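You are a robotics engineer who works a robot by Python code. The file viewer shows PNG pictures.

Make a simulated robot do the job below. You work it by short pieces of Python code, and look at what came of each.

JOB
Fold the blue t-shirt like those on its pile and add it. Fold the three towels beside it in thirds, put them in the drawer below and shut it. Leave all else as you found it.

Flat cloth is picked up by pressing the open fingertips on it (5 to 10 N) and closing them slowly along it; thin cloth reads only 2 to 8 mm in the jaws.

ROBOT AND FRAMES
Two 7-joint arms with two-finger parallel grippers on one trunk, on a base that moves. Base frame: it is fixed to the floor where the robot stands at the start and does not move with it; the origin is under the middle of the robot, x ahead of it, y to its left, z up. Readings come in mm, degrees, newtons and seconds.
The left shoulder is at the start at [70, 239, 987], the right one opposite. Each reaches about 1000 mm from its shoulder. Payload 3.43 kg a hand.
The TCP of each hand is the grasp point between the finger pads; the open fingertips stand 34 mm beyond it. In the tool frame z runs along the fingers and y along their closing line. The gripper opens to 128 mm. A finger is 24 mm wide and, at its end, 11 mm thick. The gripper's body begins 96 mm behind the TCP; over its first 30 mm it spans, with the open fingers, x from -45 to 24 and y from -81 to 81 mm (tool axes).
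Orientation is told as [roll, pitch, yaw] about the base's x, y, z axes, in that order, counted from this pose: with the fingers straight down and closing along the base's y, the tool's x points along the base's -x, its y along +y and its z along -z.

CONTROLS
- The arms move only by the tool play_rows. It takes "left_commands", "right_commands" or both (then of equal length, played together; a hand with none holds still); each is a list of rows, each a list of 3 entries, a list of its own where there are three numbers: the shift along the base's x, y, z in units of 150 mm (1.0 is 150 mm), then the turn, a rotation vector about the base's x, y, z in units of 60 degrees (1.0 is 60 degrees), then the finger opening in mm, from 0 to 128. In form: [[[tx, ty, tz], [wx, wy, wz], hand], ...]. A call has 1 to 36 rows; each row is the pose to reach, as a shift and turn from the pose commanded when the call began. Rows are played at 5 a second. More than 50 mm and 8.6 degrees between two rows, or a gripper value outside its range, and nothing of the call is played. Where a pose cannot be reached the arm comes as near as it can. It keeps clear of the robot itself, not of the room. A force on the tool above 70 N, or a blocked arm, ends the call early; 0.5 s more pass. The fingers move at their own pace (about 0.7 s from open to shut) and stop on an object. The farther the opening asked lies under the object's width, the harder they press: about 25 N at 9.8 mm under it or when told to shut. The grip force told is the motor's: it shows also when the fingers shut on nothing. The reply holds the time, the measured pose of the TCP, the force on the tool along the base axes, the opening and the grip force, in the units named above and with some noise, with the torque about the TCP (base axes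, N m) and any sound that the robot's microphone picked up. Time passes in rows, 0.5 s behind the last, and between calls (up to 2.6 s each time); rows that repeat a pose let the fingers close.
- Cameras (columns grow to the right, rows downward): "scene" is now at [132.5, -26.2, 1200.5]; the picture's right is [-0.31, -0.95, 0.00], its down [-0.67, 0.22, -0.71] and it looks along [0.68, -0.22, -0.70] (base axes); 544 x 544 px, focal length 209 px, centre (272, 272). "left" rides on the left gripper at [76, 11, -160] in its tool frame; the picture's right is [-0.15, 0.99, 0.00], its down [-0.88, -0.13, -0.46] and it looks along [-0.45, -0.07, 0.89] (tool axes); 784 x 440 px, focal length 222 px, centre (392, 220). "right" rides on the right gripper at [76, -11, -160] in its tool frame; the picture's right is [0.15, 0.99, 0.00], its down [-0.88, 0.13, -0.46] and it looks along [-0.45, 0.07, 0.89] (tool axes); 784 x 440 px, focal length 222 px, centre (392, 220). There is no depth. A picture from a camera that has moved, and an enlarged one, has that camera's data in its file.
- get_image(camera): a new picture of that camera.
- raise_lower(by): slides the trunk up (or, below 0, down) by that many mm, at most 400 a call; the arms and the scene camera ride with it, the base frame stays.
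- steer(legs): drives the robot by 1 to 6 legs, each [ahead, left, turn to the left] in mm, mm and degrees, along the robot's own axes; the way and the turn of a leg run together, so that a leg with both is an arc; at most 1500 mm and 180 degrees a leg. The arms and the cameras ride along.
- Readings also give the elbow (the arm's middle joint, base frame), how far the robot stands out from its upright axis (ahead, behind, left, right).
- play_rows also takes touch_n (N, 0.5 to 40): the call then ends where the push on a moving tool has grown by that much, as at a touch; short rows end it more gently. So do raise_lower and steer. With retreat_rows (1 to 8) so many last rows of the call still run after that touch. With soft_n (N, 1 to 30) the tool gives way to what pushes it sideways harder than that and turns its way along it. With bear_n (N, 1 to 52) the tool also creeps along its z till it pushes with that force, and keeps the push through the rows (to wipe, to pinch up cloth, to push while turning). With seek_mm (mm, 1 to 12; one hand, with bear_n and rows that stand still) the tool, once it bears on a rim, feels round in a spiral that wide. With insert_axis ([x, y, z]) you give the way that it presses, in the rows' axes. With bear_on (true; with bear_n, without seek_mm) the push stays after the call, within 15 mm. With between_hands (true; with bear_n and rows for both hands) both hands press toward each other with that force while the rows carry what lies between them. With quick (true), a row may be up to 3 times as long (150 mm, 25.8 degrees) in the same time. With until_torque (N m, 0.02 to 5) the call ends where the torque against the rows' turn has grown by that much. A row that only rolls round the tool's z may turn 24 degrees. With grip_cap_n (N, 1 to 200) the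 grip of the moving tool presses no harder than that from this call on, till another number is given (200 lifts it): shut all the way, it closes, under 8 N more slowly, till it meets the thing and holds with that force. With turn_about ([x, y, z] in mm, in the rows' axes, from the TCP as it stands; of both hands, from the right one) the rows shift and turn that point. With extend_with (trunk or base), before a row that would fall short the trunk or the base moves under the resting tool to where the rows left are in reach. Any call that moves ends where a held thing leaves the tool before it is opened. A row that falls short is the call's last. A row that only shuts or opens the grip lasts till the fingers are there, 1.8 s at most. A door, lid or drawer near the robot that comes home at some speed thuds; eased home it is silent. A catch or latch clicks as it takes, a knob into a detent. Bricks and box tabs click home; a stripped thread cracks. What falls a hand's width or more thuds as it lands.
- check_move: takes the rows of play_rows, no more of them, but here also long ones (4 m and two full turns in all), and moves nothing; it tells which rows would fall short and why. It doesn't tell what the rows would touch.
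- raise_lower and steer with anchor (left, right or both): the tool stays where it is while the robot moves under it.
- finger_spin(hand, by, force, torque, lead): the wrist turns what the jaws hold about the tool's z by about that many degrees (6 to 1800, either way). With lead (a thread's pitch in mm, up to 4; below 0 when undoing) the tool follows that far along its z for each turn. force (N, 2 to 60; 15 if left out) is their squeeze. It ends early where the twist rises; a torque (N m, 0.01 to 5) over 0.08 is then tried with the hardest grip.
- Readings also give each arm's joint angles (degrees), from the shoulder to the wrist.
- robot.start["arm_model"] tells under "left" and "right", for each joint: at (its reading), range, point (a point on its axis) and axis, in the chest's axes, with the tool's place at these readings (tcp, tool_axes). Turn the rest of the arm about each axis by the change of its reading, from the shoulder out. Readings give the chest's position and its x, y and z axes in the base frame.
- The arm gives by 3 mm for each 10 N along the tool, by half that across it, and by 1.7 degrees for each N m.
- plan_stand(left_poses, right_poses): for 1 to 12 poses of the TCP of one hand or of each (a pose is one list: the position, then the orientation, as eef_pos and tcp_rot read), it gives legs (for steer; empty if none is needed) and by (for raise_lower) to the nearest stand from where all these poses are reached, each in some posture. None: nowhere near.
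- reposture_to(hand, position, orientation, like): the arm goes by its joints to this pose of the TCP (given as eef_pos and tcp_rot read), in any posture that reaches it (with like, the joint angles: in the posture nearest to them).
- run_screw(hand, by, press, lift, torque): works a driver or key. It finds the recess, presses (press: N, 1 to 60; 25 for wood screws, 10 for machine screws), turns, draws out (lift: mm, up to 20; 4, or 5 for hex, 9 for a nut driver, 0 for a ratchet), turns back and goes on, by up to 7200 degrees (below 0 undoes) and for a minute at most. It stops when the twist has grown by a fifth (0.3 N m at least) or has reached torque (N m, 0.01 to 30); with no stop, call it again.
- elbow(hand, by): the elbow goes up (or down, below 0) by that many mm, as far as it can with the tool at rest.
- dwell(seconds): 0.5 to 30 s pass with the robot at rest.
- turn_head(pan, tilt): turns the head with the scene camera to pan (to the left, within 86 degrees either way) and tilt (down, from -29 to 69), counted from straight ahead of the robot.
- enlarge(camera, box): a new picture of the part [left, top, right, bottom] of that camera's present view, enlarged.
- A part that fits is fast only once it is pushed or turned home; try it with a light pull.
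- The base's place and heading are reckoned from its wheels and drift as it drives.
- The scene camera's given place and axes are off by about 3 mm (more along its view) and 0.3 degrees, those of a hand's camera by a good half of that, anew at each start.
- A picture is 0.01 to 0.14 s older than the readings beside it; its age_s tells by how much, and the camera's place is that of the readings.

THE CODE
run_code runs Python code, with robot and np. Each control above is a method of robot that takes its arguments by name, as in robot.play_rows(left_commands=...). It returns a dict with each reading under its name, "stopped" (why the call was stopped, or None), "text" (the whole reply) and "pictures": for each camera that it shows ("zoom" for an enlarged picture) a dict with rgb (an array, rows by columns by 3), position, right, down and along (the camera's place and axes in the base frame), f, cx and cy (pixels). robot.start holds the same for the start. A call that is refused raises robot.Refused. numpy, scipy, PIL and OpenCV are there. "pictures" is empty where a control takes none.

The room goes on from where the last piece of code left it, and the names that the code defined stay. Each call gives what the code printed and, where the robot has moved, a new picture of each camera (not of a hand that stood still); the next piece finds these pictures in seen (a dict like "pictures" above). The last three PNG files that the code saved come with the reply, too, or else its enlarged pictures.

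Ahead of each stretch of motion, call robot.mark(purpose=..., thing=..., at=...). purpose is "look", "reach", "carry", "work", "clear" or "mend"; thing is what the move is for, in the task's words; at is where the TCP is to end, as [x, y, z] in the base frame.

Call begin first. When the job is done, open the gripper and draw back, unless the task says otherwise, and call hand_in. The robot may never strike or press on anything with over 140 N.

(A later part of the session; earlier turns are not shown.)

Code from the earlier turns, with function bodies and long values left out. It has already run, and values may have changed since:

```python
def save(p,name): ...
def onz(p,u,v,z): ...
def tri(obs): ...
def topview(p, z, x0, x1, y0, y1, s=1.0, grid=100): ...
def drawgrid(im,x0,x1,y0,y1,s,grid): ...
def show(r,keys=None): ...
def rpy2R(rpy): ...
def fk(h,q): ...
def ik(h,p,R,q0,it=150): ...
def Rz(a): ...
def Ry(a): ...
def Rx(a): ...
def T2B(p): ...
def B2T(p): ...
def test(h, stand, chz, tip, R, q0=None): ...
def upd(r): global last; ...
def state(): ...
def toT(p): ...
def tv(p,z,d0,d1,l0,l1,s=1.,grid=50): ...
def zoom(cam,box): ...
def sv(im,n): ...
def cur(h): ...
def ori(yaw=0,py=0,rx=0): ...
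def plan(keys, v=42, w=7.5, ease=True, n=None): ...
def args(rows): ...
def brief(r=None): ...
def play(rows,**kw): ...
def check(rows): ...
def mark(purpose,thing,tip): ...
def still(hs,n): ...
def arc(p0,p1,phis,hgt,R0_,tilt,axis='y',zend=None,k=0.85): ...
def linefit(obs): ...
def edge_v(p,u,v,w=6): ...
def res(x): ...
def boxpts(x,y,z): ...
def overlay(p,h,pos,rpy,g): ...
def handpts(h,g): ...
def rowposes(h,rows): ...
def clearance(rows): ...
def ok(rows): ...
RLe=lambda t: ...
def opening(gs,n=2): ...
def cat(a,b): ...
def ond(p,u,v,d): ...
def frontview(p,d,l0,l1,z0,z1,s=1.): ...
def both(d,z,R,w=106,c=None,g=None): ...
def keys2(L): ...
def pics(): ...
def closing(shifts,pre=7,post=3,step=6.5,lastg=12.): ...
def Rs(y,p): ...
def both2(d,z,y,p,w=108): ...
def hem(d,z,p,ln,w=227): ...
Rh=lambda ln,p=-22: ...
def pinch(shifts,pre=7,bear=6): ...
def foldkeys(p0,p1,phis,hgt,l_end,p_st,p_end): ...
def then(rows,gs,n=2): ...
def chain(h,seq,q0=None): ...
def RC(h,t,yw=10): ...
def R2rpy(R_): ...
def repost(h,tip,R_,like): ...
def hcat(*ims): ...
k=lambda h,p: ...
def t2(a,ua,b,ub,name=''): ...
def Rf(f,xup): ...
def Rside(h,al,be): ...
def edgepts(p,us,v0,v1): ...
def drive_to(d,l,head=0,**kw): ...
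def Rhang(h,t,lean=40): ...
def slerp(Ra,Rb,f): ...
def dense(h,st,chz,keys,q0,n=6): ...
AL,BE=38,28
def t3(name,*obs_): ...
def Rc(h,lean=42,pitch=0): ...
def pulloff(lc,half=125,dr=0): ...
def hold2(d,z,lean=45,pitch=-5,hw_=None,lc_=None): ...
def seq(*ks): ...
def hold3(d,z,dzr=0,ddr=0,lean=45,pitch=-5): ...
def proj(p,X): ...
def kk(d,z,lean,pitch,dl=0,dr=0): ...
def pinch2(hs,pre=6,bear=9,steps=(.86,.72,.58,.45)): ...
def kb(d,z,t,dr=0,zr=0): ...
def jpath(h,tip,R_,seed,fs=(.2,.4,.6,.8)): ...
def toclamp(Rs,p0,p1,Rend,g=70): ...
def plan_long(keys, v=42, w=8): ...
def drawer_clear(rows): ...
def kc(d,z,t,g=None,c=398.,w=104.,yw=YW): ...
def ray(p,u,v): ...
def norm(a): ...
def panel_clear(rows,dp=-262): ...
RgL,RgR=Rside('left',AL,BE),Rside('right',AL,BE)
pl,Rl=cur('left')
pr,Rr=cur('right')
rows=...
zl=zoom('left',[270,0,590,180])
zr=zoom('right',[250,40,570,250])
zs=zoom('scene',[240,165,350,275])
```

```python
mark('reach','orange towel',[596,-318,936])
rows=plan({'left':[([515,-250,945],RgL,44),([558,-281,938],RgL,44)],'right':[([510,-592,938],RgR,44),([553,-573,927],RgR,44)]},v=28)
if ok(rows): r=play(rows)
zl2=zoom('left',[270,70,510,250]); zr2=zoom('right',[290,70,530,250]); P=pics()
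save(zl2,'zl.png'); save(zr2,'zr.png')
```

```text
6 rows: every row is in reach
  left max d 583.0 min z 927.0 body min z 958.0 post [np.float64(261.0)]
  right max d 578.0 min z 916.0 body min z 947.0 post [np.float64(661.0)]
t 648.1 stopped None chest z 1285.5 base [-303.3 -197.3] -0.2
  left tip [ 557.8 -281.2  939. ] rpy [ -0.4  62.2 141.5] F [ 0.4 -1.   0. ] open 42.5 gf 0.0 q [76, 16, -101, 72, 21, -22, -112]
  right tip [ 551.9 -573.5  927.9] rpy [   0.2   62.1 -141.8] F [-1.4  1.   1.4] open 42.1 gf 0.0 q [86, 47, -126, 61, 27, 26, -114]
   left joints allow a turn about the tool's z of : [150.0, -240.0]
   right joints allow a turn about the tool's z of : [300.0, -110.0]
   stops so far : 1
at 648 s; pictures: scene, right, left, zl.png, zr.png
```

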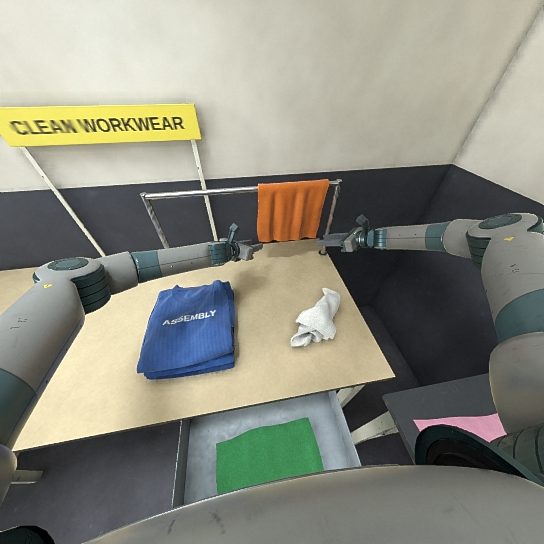

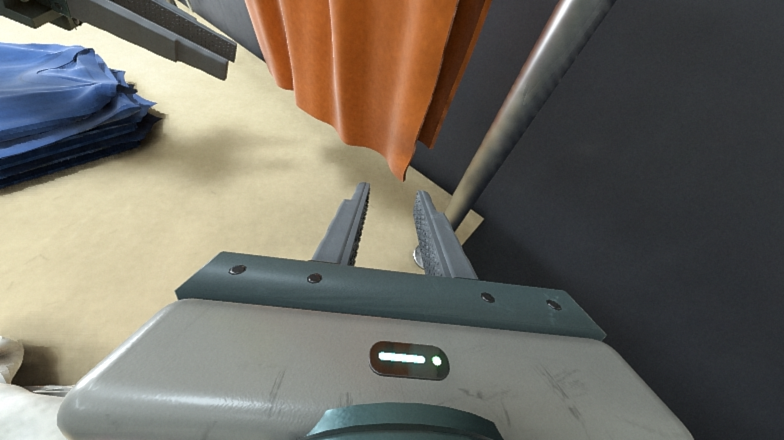

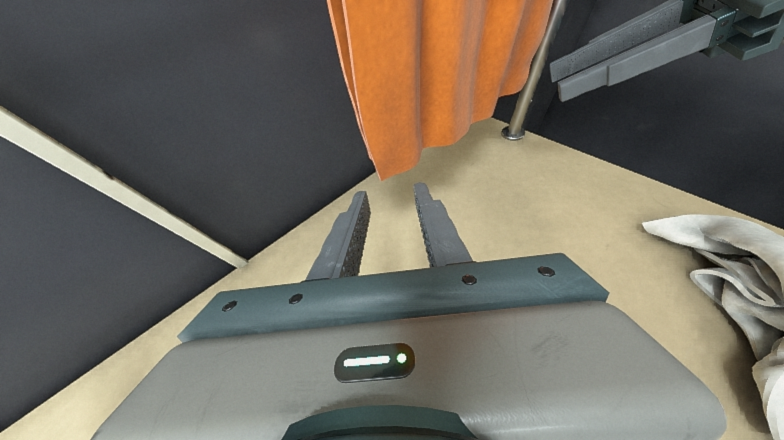

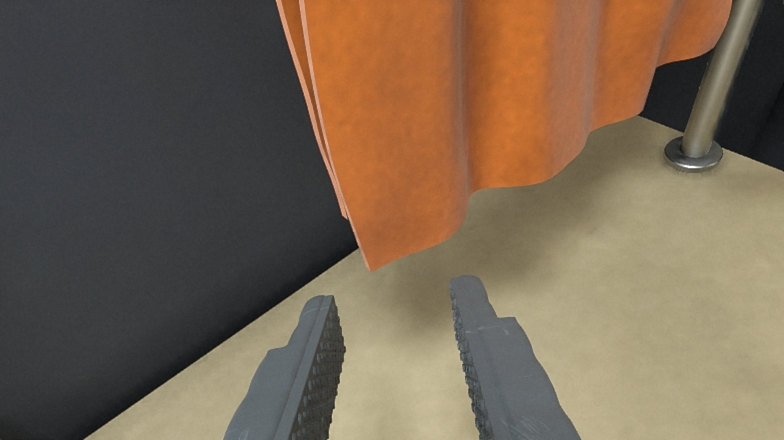

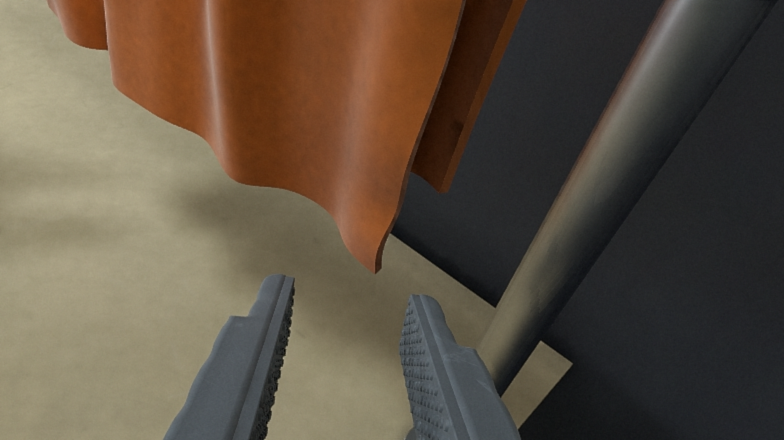

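```python
ol=t3('L',(zl,242,340),(zl2,371,269)); orr=t3('R',(zr,436,249),(zr2,377,272))
t3('L3',(zl,242,340),(zl2,371,269),(zr,203,88)); t3('R3',(zr,436,249),(zr2,377,272),(zl,534,177))
bl=t3('back L',(zl,222,295),(zl2,345,217)); br=t3('back R',(zr,486,194),(zr2,446,192))
for h,X in (('left',ol),('right',orr),('left',bl),('right',br)):
    p,R_=cur(h); print(h,(R_.T@(X-p)).round(1))
```

```text
L [ 598.8 -299.4  922.3] [0.1 0.1]
R [ 588.2 -560.2  916.3] [0.2 0.2]
L3 [ 604.5 -303.5  913.6] [3.4 1.5 4.9]
R3 [ 586.  -561.   917.2] [0.9 1.1 1.9]
back L [ 610.  -299.8  946.2] [0.2 0.2]
back R [ 617.2 -566.5  948.5] [0. 0.]
left [  5.5 -11.   46.3]
right [ 7.  11.8 38. ]
left [ 30.8 -17.5  43.1]
right [44.2 34.7 39.6]
at 648 s; pictures: none, as the robot has not moved
```

```python
rows=plan({'left':[([580,-299,933],RgL,36),([605,-319,931],RgL,36)],'right':[([575,-555.5,925],RgR,38),([596.5,-538.5,923.5],RgR,38)]},v=15)
for h,g in (('left',36.),('right',38.)):
    for x in rows[h]: x[2]=g
rows=then(then(rows,21,1),0,3)
if ok(rows): r=play(rows)
zl=zoom('left',[320,130,460,250]); zr=zoom('right',[325,130,465,250]); zs=zoom('scene',[235,215,345,275])
save(zl,'zl.png'); save(zr,'zr.png'); save(zs,'zs.png')
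```

```text
10 rows: every row is in reach
  left max d 627.0 min z 920.0 body min z 951.0 post [np.float64(263.0)]
  right max d 619.0 min z 913.0 body min z 944.0 post [np.float64(626.0)]
t 656.5 stopped None chest z 1285.5 base [-303.3 -197.4] -0.2
  left tip [ 604.4 -318.4  930.7] rpy [  0.3  61.9 142.3] F [ 0.4 -1.1  0.3] open 3.1 gf 7.1 q [78, 5, -108, 54, 30, -12, -113]
  right tip [ 597.2 -537.7  923.1] rpy [  -0.4   62.1 -142.3] F [-1.3  0.7  1.7] open 3.1 gf 24.9 q [84, 38, -126, 50, 27, 28, -109]
   left_mean force : [0.17, -0.9, -0.12]
   right_mean force : [-1.26, 0.87, 1.61]
   left joints allow a turn about the tool's z of : [160.0, -270.0]
   right joints allow a turn about the tool's z of : [290.0, -100.0]
   stops so far : 1
at 657 s; pictures: scene, right, left, zl.png, zr.png, zs.png
```

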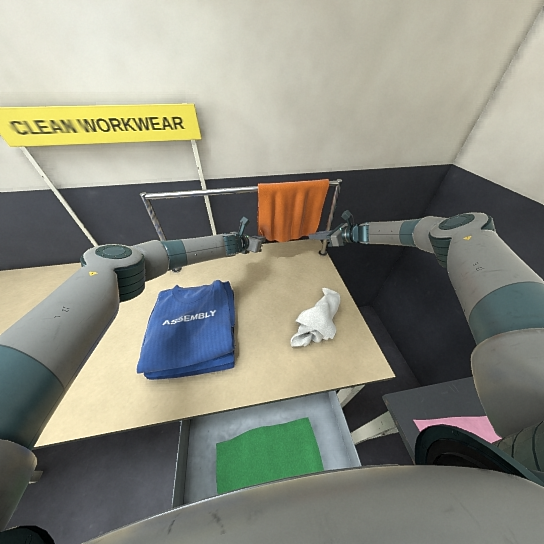

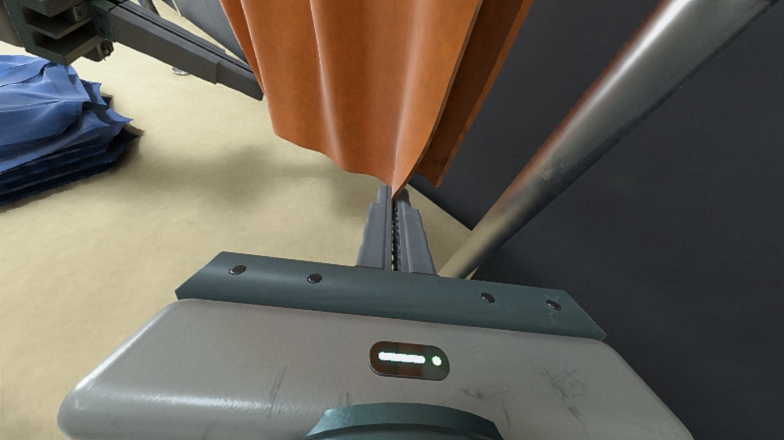

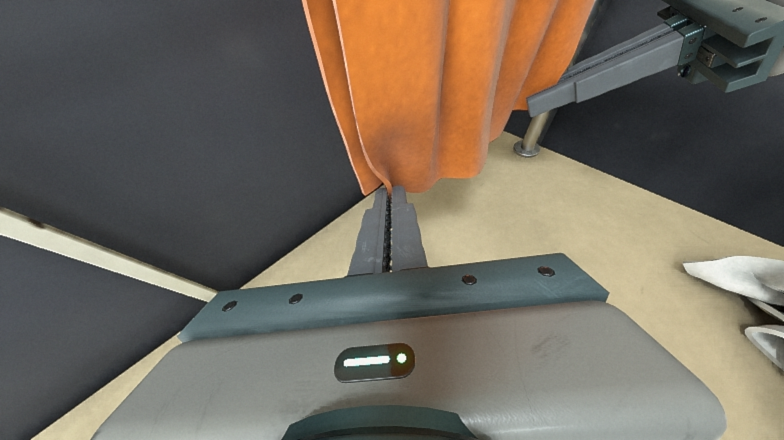

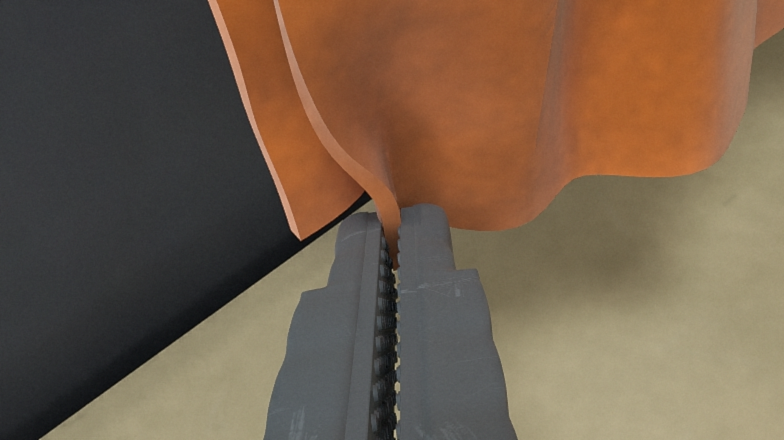

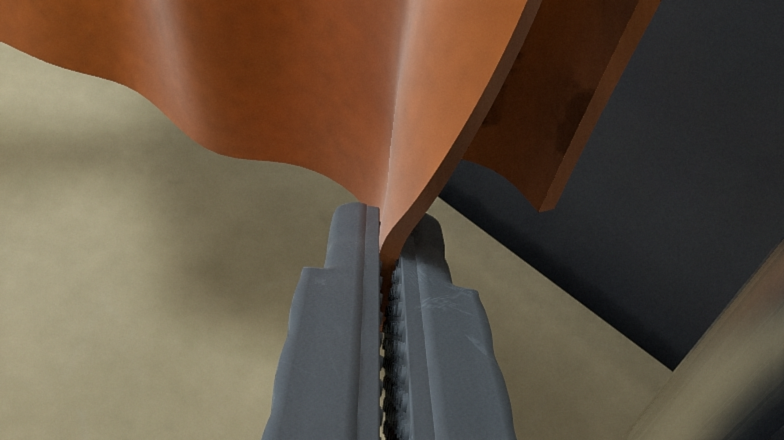

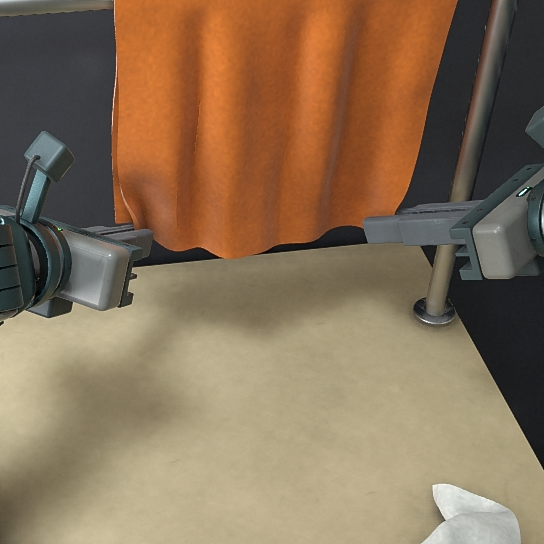

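```python
mark('carry','orange towel',[170,-380,1440])
K=pulloff(-428,half=119.5)
for h,s in (('left',1),('right',-1)):
    K[h][-1]=([215,-420+s*119.5,1450],K[h][-1][1]); K[h].append(([165,-370+s*119.5,1435],K[h][-1][1]))
rows=plan(K,v=34,w=7)
if ok(rows): r=play(rows)
```

```text
26 rows: every row is in reach
  left max d 598.0 min z 922.0 body min z 953.0 post [np.float64(279.0)]
  right max d 591.0 min z 914.0 body min z 945.0 post [np.float64(642.0)]
t 663.2 stopped None chest z 1285.3 base [-303.3 -197.4] -0.2
  left tip [ 165.1 -250.5 1435. ] rpy [ 45.    4.8 179.9] F [ 0.2 -1.8 -0.4] open 3.1 gf 7.6 q [128, 34, -84, 106, 133, -60, -103]
  right tip [ 164.5 -489.8 1434.6] rpy [ -44.9    5.1 -179.7] F [ 0.   0.7 -0.4] open 3.1 gf 25.2 q [149, 65, -114, 96, -28, 87, 38]
   left joints allow a turn about the tool's z of : [80.0, -300.0]
   right joints allow a turn about the tool's z of : [150.0, -220.0]
   stops so far : 1
at 664 s; pictures: scene, right, left
```

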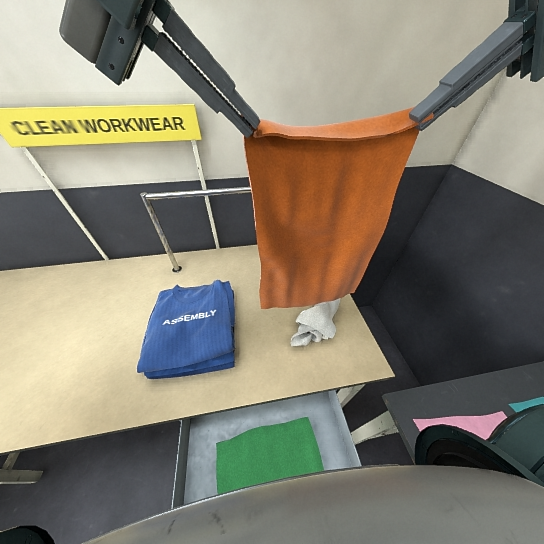

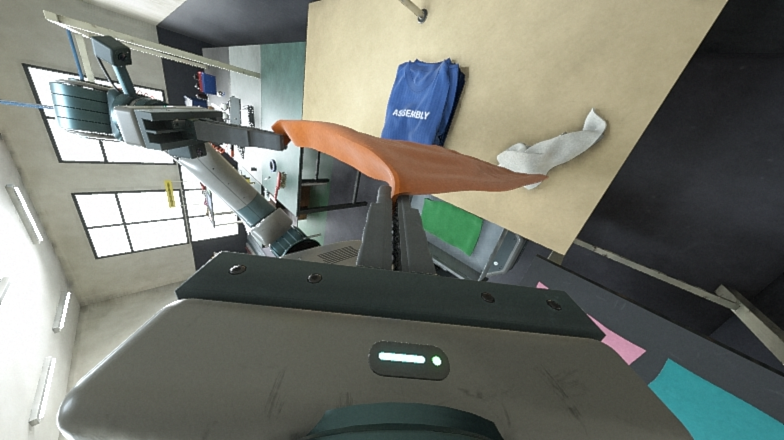

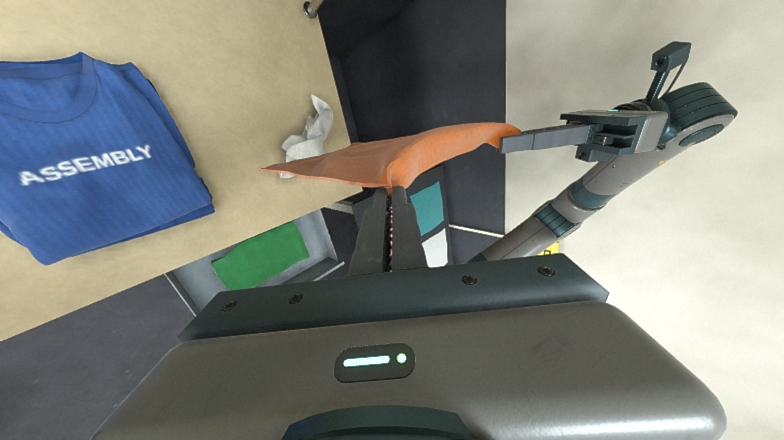

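```python
mark('carry','orange towel',[30,417,1290])
r=drive_to(-398,424); brief(r)
lc=417.; hw=119.5
rows=plan(seq(hold2(55,1400,lc_=330),hold3(32,1300,-8)),v=22)
chk=plan(seq(hold2(55,1400,lc_=330),hold2(30,1280),hold2(180,1110),hold2(335,955),hold2(277,862,43,18),hold2(235,824,42,15)),v=44)
print(ok(chk))
if ok(rows): r=play(rows)
P=pics(); zs=zoom('scene',[190,300,330,400]); zl=zoom('left',[220,140,340,220]); zr=zoom('right',[470,150,590,230])
save(zs,'zs.png'); save(zl,'zl.png'); save(zr,'zr.png')
```

```text
t 668.5 stopped None chest z 1285.3 base [-392.8  417.7] -1.3
  left tip [  73.2  356.1 1435.4] rpy [ 45.    4.8 178.9] F [ 0.5 -1.5 -0.2] open 3.1 gf 7.4 q [128, 34, -84, 106, 133, -60, -103]
  right tip [  68.1  117.  1434.8] rpy [-44.9   5.1 179.3] F [-0.9  0.7 -0.8] open 3.1 gf 24.8 q [149, 65, -114, 96, -28, 87, 38]
   stops so far : 1
23 rows: every row is in reach
  left max d 436.0 min z 814.0 body min z 858.0 post [np.float64(491.0)]
  right max d 436.0 min z 814.0 body min z 858.0 post [np.float64(180.0)]
True
13 rows: every row is in reach
  left max d 161.0 min z 1291.0 body min z 1331.0 post [None]
  right max d 152.0 min z 1283.0 body min z 1322.0 post [None]
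t 673.6 stopped None chest z 1285.6 base [-392.7  417.7] -1.3
  left tip [  32.1  535.3 1299.6] rpy [ 45.    4.8 179.8] F [-0.1 -1.3  0. ] open 3.1 gf 6.9 q [118, 64, -85, 129, 131, -61, -112]
  right tip [  31.8  296.6 1292. ] rpy [-44.9   5.1 179.8] F [-0.2  0.5 -0.7] open 3.1 gf 25.3 q [142, 59, -118, 129, -38, 48, 52]
   left joints allow a turn about the tool's z of : [60.0, -320.0]
   right joints allow a turn about the tool's z of : [140.0, -250.0]
   stops so far : 1
at 674 s; pictures: scene, right, left, zs.png, zl.png, zr.png
```

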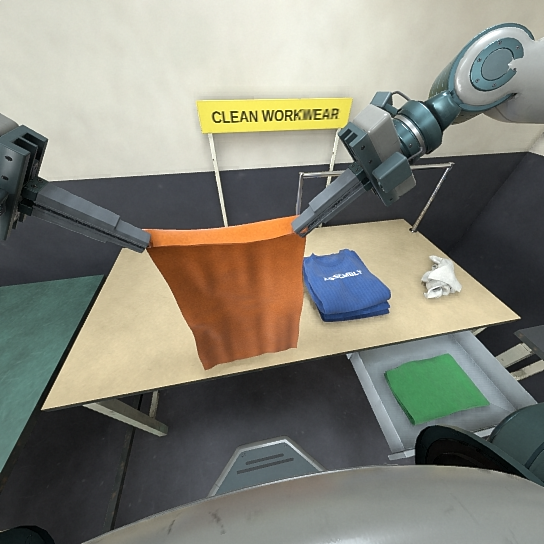

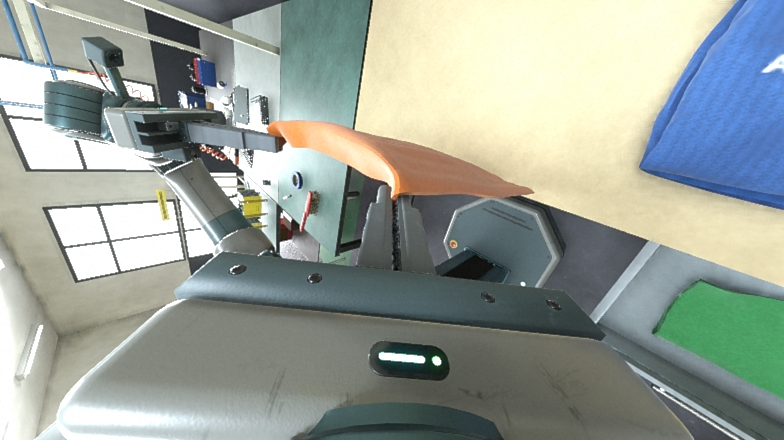

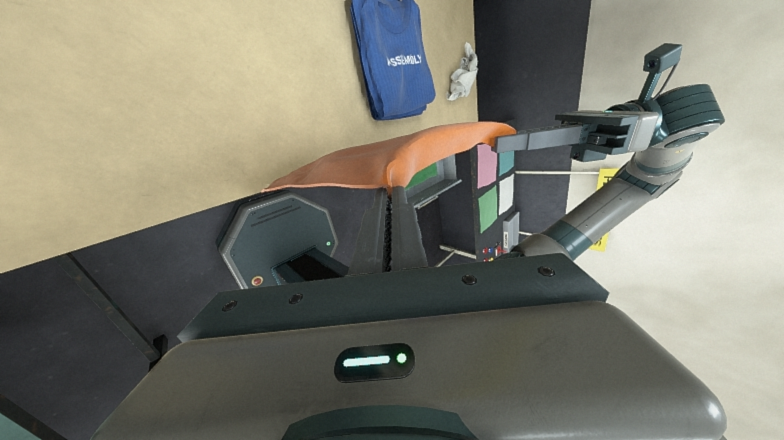

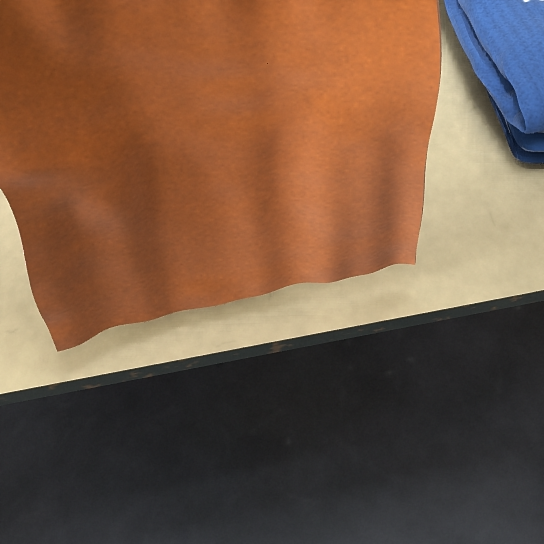

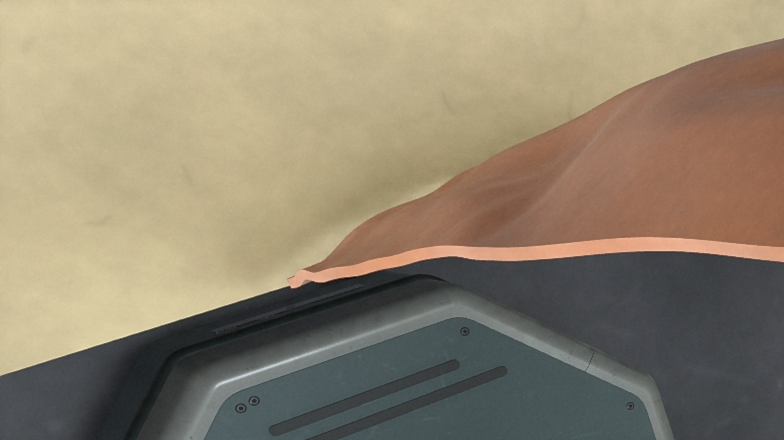

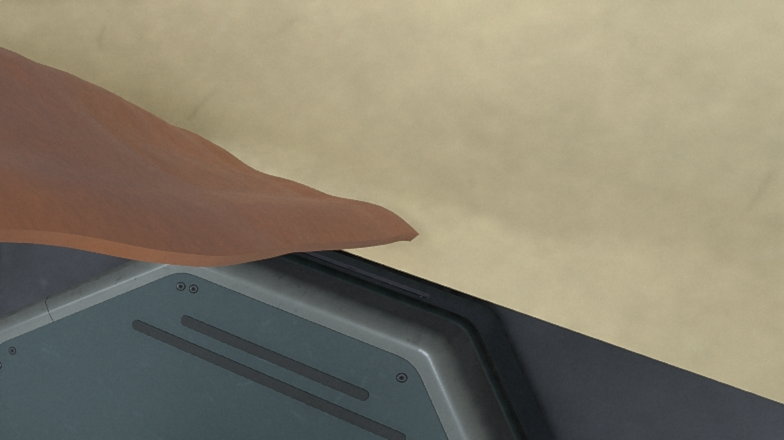

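```python
bl=t3('bottom L',(zs,58,351),(zl,291,284)); br=t3('bottom R',(zs,415,264),(zr,416,236))
print(np.linalg.norm(bl-cur('left')[0]), np.linalg.norm(br-cur('right')[0]))
print('edge',onz(toT(zs),0,392,800.5),onz(toT(zs),543,290,800.5),onz(toT(zl),0,375,800.5),onz(toT(zr),783,403,800.5))
```

```text
bottom L [ 10.  548.6 850.3] [2.5 2.5]
bottom R [ 21.9 261.4 848.3] [1.3 1.3]
450.1073925748628 445.2399376683882
edge [  5.7 606.6 800.5] [ -1.  149.7 800.5] [  6.4 652.  800.5] [ -3.  127.4 800.5]
at 674 s; pictures: none, as the robot has not moved
```

```python
mark('work','orange towel',[228,417,824])
rows=plan(seq(hold3(44,1280,-8),hold3(56,1260,-8),hold3(82,1234,-8),hold3(190,1118,-8),hold3(335,964,-8,0,45,0)),v=24)
if ok(rows): r=play(rows)
zs=zoom('scene',[170,230,350,390])
sv(tv(zs,803,-20,420,200,620,2),'top.png')
```

```text
21 rows: every row is in reach
  left max d 433.0 min z 956.0 body min z 999.0 post [np.float64(491.0)]
  right max d 433.0 min z 948.0 body min z 991.0 post [np.float64(178.0)]
t 678.8 stopped None chest z 1285.7 base [-392.7  417.7] -1.3
  left tip [334.7 536.2 964.3] rpy [  45.2    0.4 -180. ] F [-0.5 -1.5  0.2] open 3.1 gf 7.6 q [80, 39, -92, 72, 128, -58, -162]
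  right tip [334.9 297.5 955.7] rpy [ -45.2    0.2 -179.9] F [-0.4  0.7 -0.4] open 3.1 gf 25.1 q [89, 32, -111, 67, -34, 53, 7]
   left joints allow a turn about the tool's z of : [10.0, -350.0]
   right joints allow a turn about the tool's z of : [190.0, -190.0]
   stops so far : 1
at 679 s; pictures: scene, right, left, top.png
```

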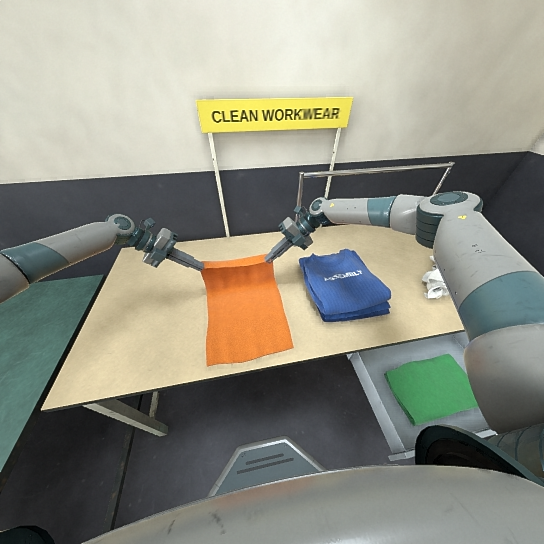

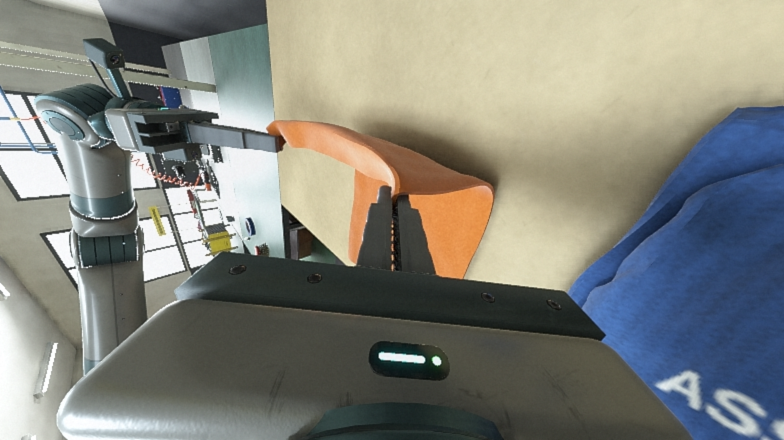

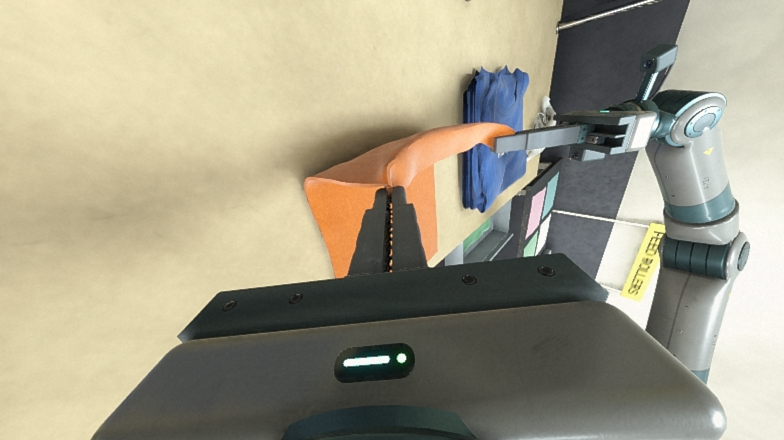

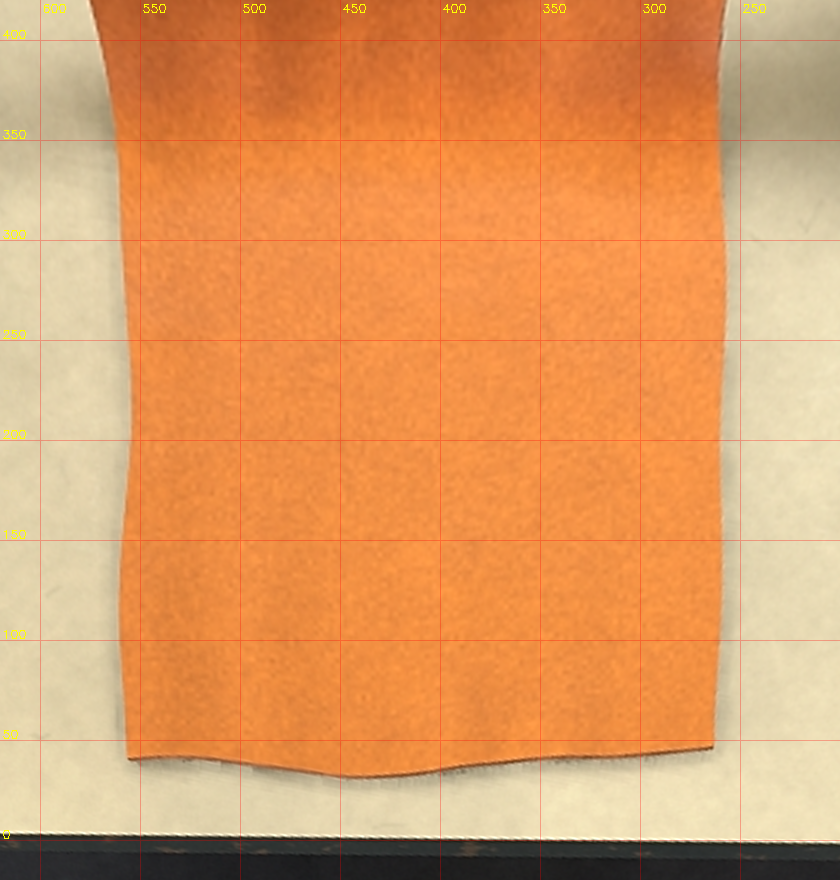

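```python
def ko(d,z,lean,pitch,dr=0,zr=0,w=122.5): return {'left':([d,lc+w,z],Rc('left',lean,pitch)),'right':([d+dr,lc-w,z+zr],Rc('right',lean,pitch))}
rows=plan(seq(ko(322,935,45,5,3,-5,121),ko(302,905,44,11,5,-3),ko(264,862,43,18,7,-1),ko(240,835,42,19,8)),v=18,w=5)
if ok(rows): r=play(rows)
zl=zoom('left',[310,0,550,240]); zr=zoom('right',[250,0,490,240]); save(zl,'zl.png'); save(zr,'zr.png')
zs=zoom('scene',[170,230,350,390]); sv(tv(zs,812,-20,420,200,620,2),'top.png')
```

```text
11 rows: every row is in reach
  left max d 435.0 min z 824.0 body min z 867.0 post [np.float64(493.0)]
  right max d 439.0 min z 824.0 body min z 867.0 post [np.float64(175.0)]
t 682.0 stopped None chest z 1285.8 base [-392.7  417.7] -1.3
  left tip [240.3 539.8 834.9] rpy [  42.   -19.3 -179.9] F [-0.1 -1.3  0. ] open 3.1 gf 7.6 q [68, 36, -92, 68, 128, -65, -157]
  right tip [248.3 294.7 835.1] rpy [ -42.   -19.1 -179.7] F [ 0.4  1.1 -0.7] open 3.1 gf 25.4 q [80, 29, -116, 62, -30, 60, 10]
   left joints allow a turn about the tool's z of : [20.0, -340.0]
   right joints allow a turn about the tool's z of : [180.0, -190.0]
   stops so far : 1
at 682 s; pictures: scene, right, left, zl.png, zr.png, top.png
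```

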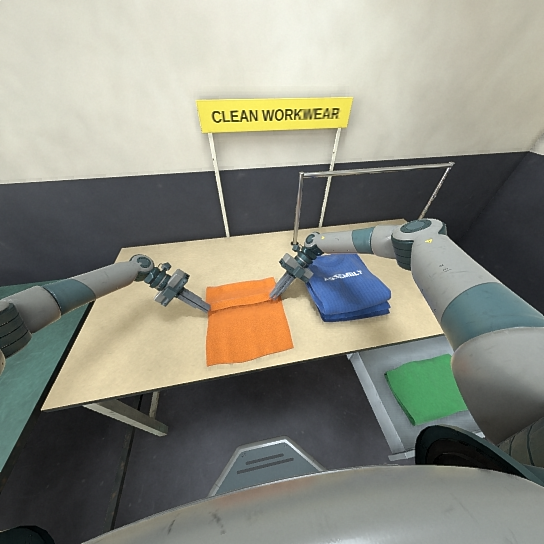

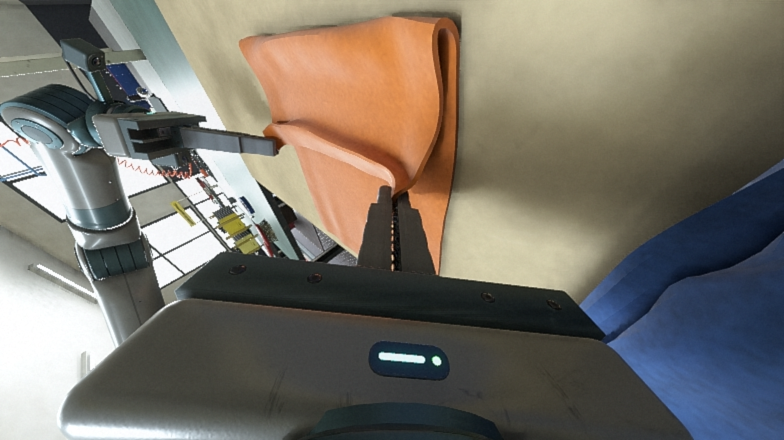

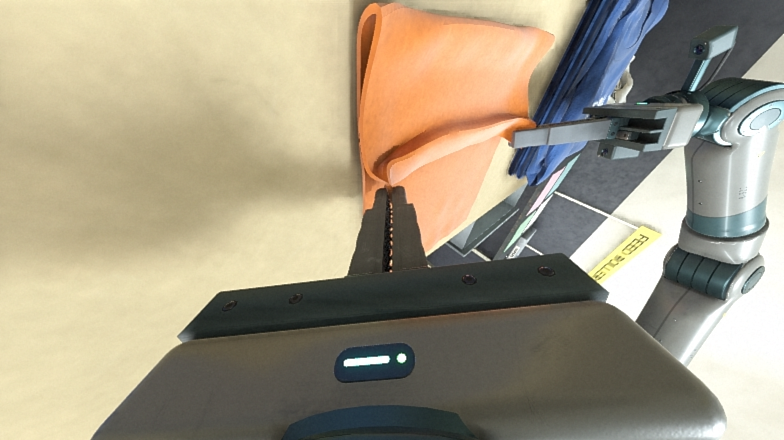

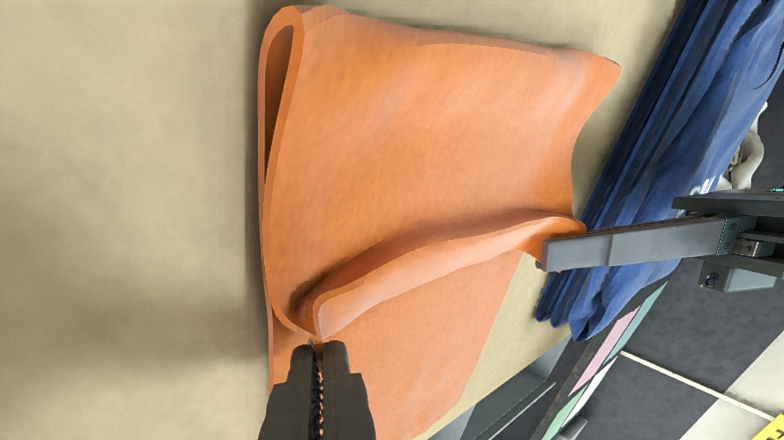

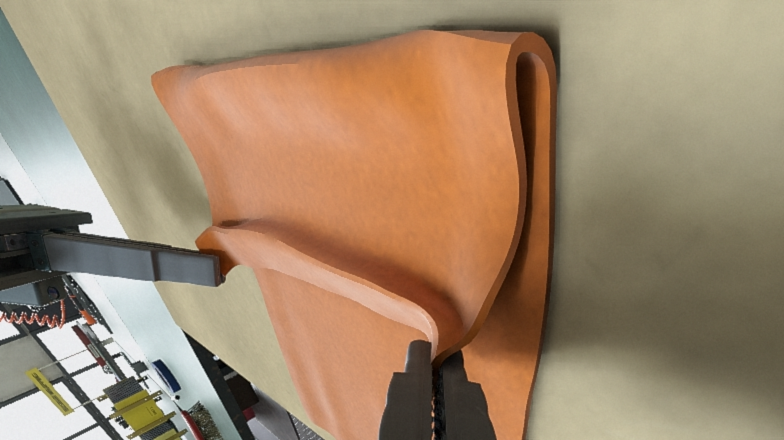

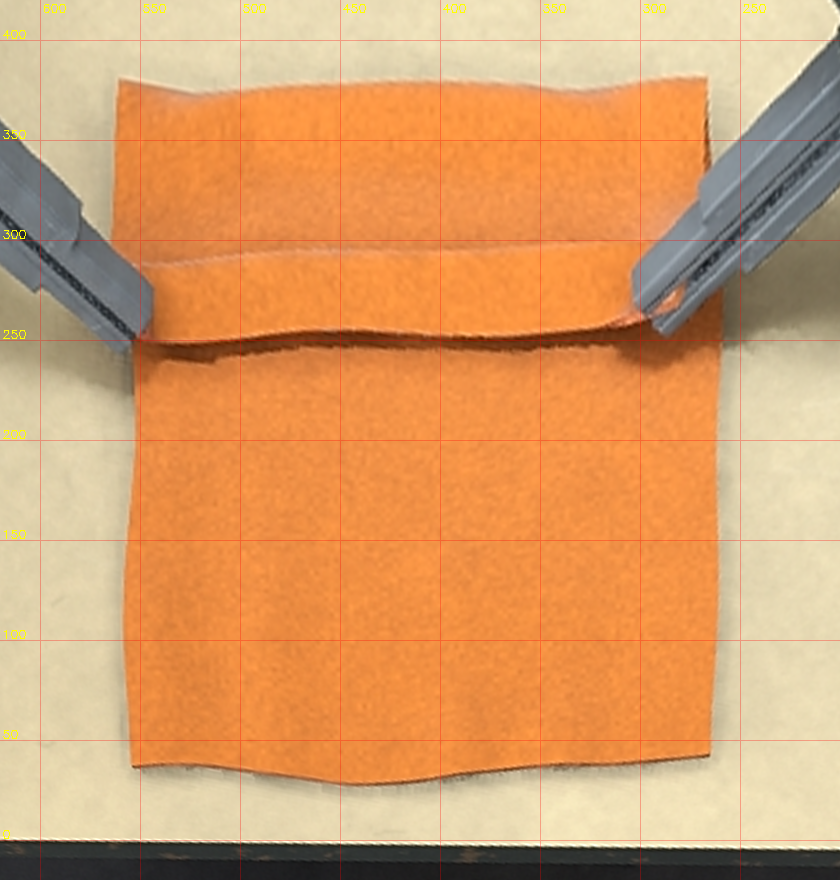

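```python
rows=plan(seq(ko(228,838,42,20,6,0,123.5),ko(213,836,42,20,6,0,124.5)),v=7,w=3)
if ok(rows): r=play(rows)
zl=zoom('left',[310,0,550,240]); zr=zoom('right',[250,0,490,240]); save(zl,'zl.png'); save(zr,'zr.png')
zs=zoom('scene',[170,230,350,390]); sv(tv(zs,812,-20,420,200,620,2),'top.png')
```

```text
6 rows: every row is in reach
  left max d 391.0 min z 825.0 body min z 867.0 post [np.float64(541.0)]
  right max d 398.0 min z 825.0 body min z 867.0 post [np.float64(218.0)]
t 684.0 stopped None chest z 1285.7 base [-392.7  417.7] -1.3
  left tip [212.8 541.3 835.5] rpy [  41.9  -20.1 -179.9] F [-0.1 -2.   0. ] open 3.1 gf 8.0 q [69, 39, -94, 74, 128, -62, -155]
  right tip [218.6 292.6 836.2] rpy [ -42.2  -19.9 -179.9] F [ 0.2  1.8 -1. ] open 3.1 gf 25.3 q [80, 32, -117, 70, -31, 56, 13]
   left joints allow a turn about the tool's z of : [20.0, -340.0]
   right joints allow a turn about the tool's z of : [180.0, -200.0]
   stops so far : 1
at 684 s; pictures: scene, right, left, zl.png, zr.png, top.png
```

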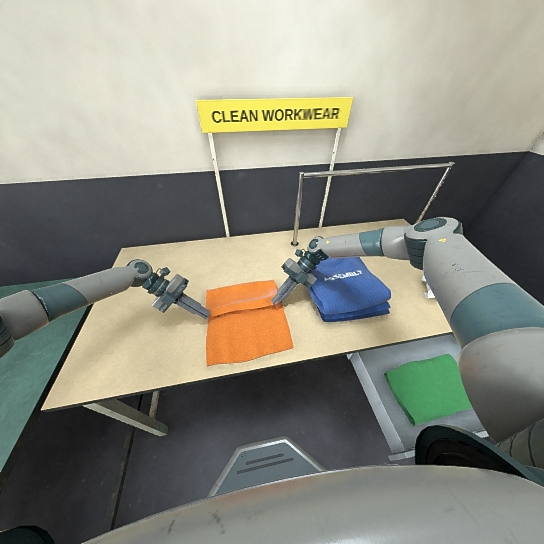

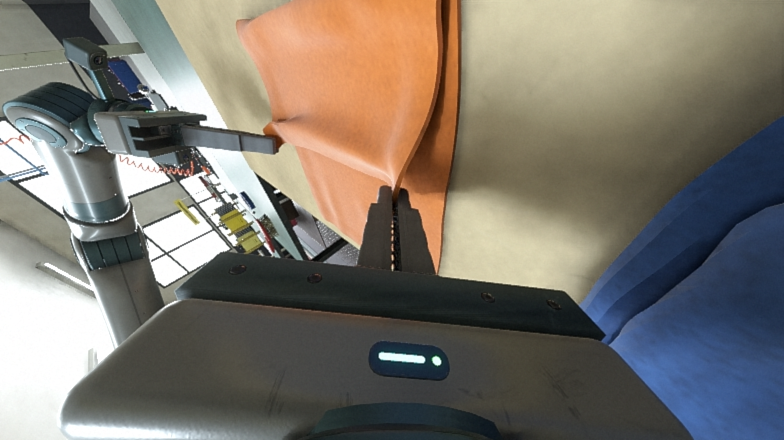

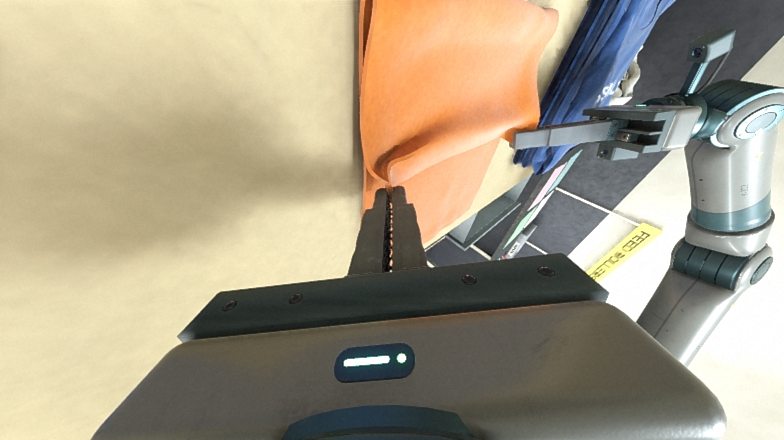

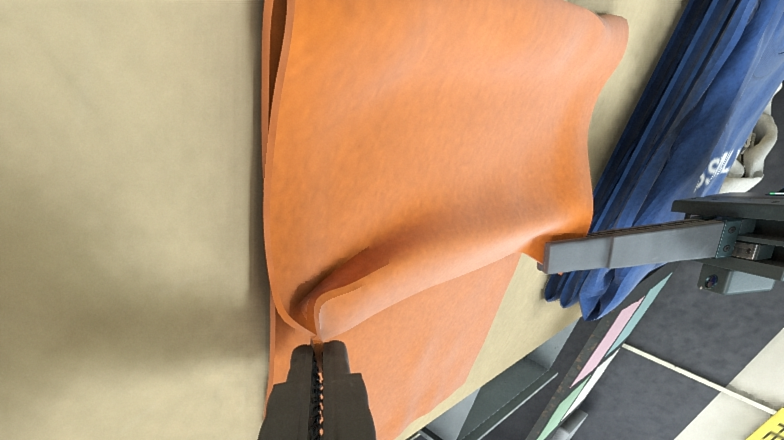

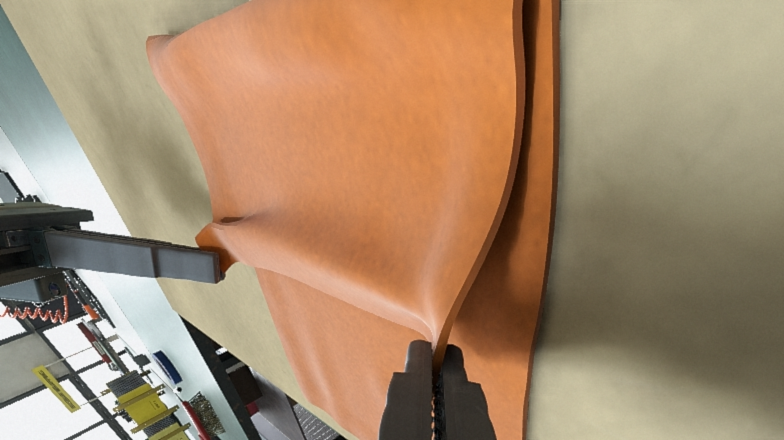

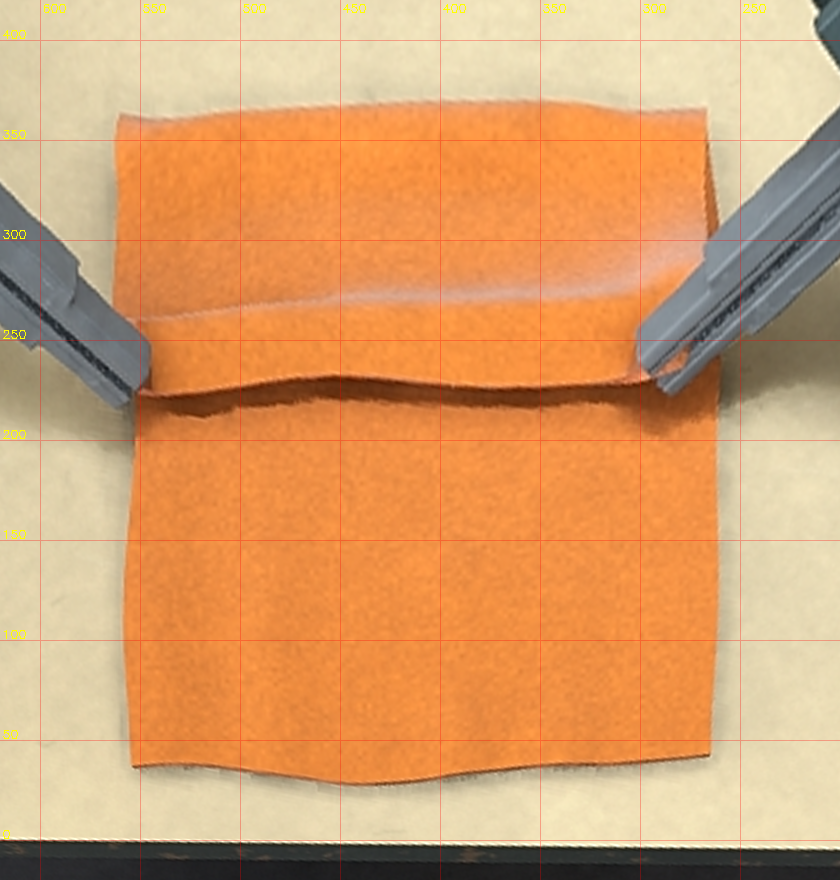

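```python
rows=plan(seq(ko(217,838,40,38,3,0,123)),v=7,w=4)
if ok(rows): r=play(rows)
zl=zoom('left',[310,0,570,260]); zr=zoom('right',[230,0,490,260]); save(zl,'zl.png'); save(zr,'zr.png')
zs=zoom('scene',[170,230,350,390]); sv(tv(zs,812,-20,420,200,620,2),'top.png')
```

```text
7 rows: every row is in reach
  left max d 409.0 min z 825.0 body min z 860.0 post [np.float64(527.0)]
  right max d 412.0 min z 825.0 body min z 859.0 post [np.float64(206.0)]
t 685.9 stopped None chest z 1285.7 base [-392.7  417.7] -1.3
  left tip [217.  540.5 837.8] rpy [  39.6  -38.1 -179.8] F [-0.4 -0.5  0. ] open 3.1 gf 7.1 q [67, 29, -91, 52, 133, -84, -152]
  right tip [221.  293.7 837.6] rpy [ -39.8  -38.1 -180. ] F [-0.1  1.5 -1. ] open 3.1 gf 25.3 q [76, 21, -117, 46, -25, 81, 17]
   left joints allow a turn about the tool's z of : [20.0, -330.0]
   right joints allow a turn about the tool's z of : [160.0, -200.0]
   stops so far : 1
at 686 s; pictures: scene, right, left, zl.png, zr.png, top.png
```

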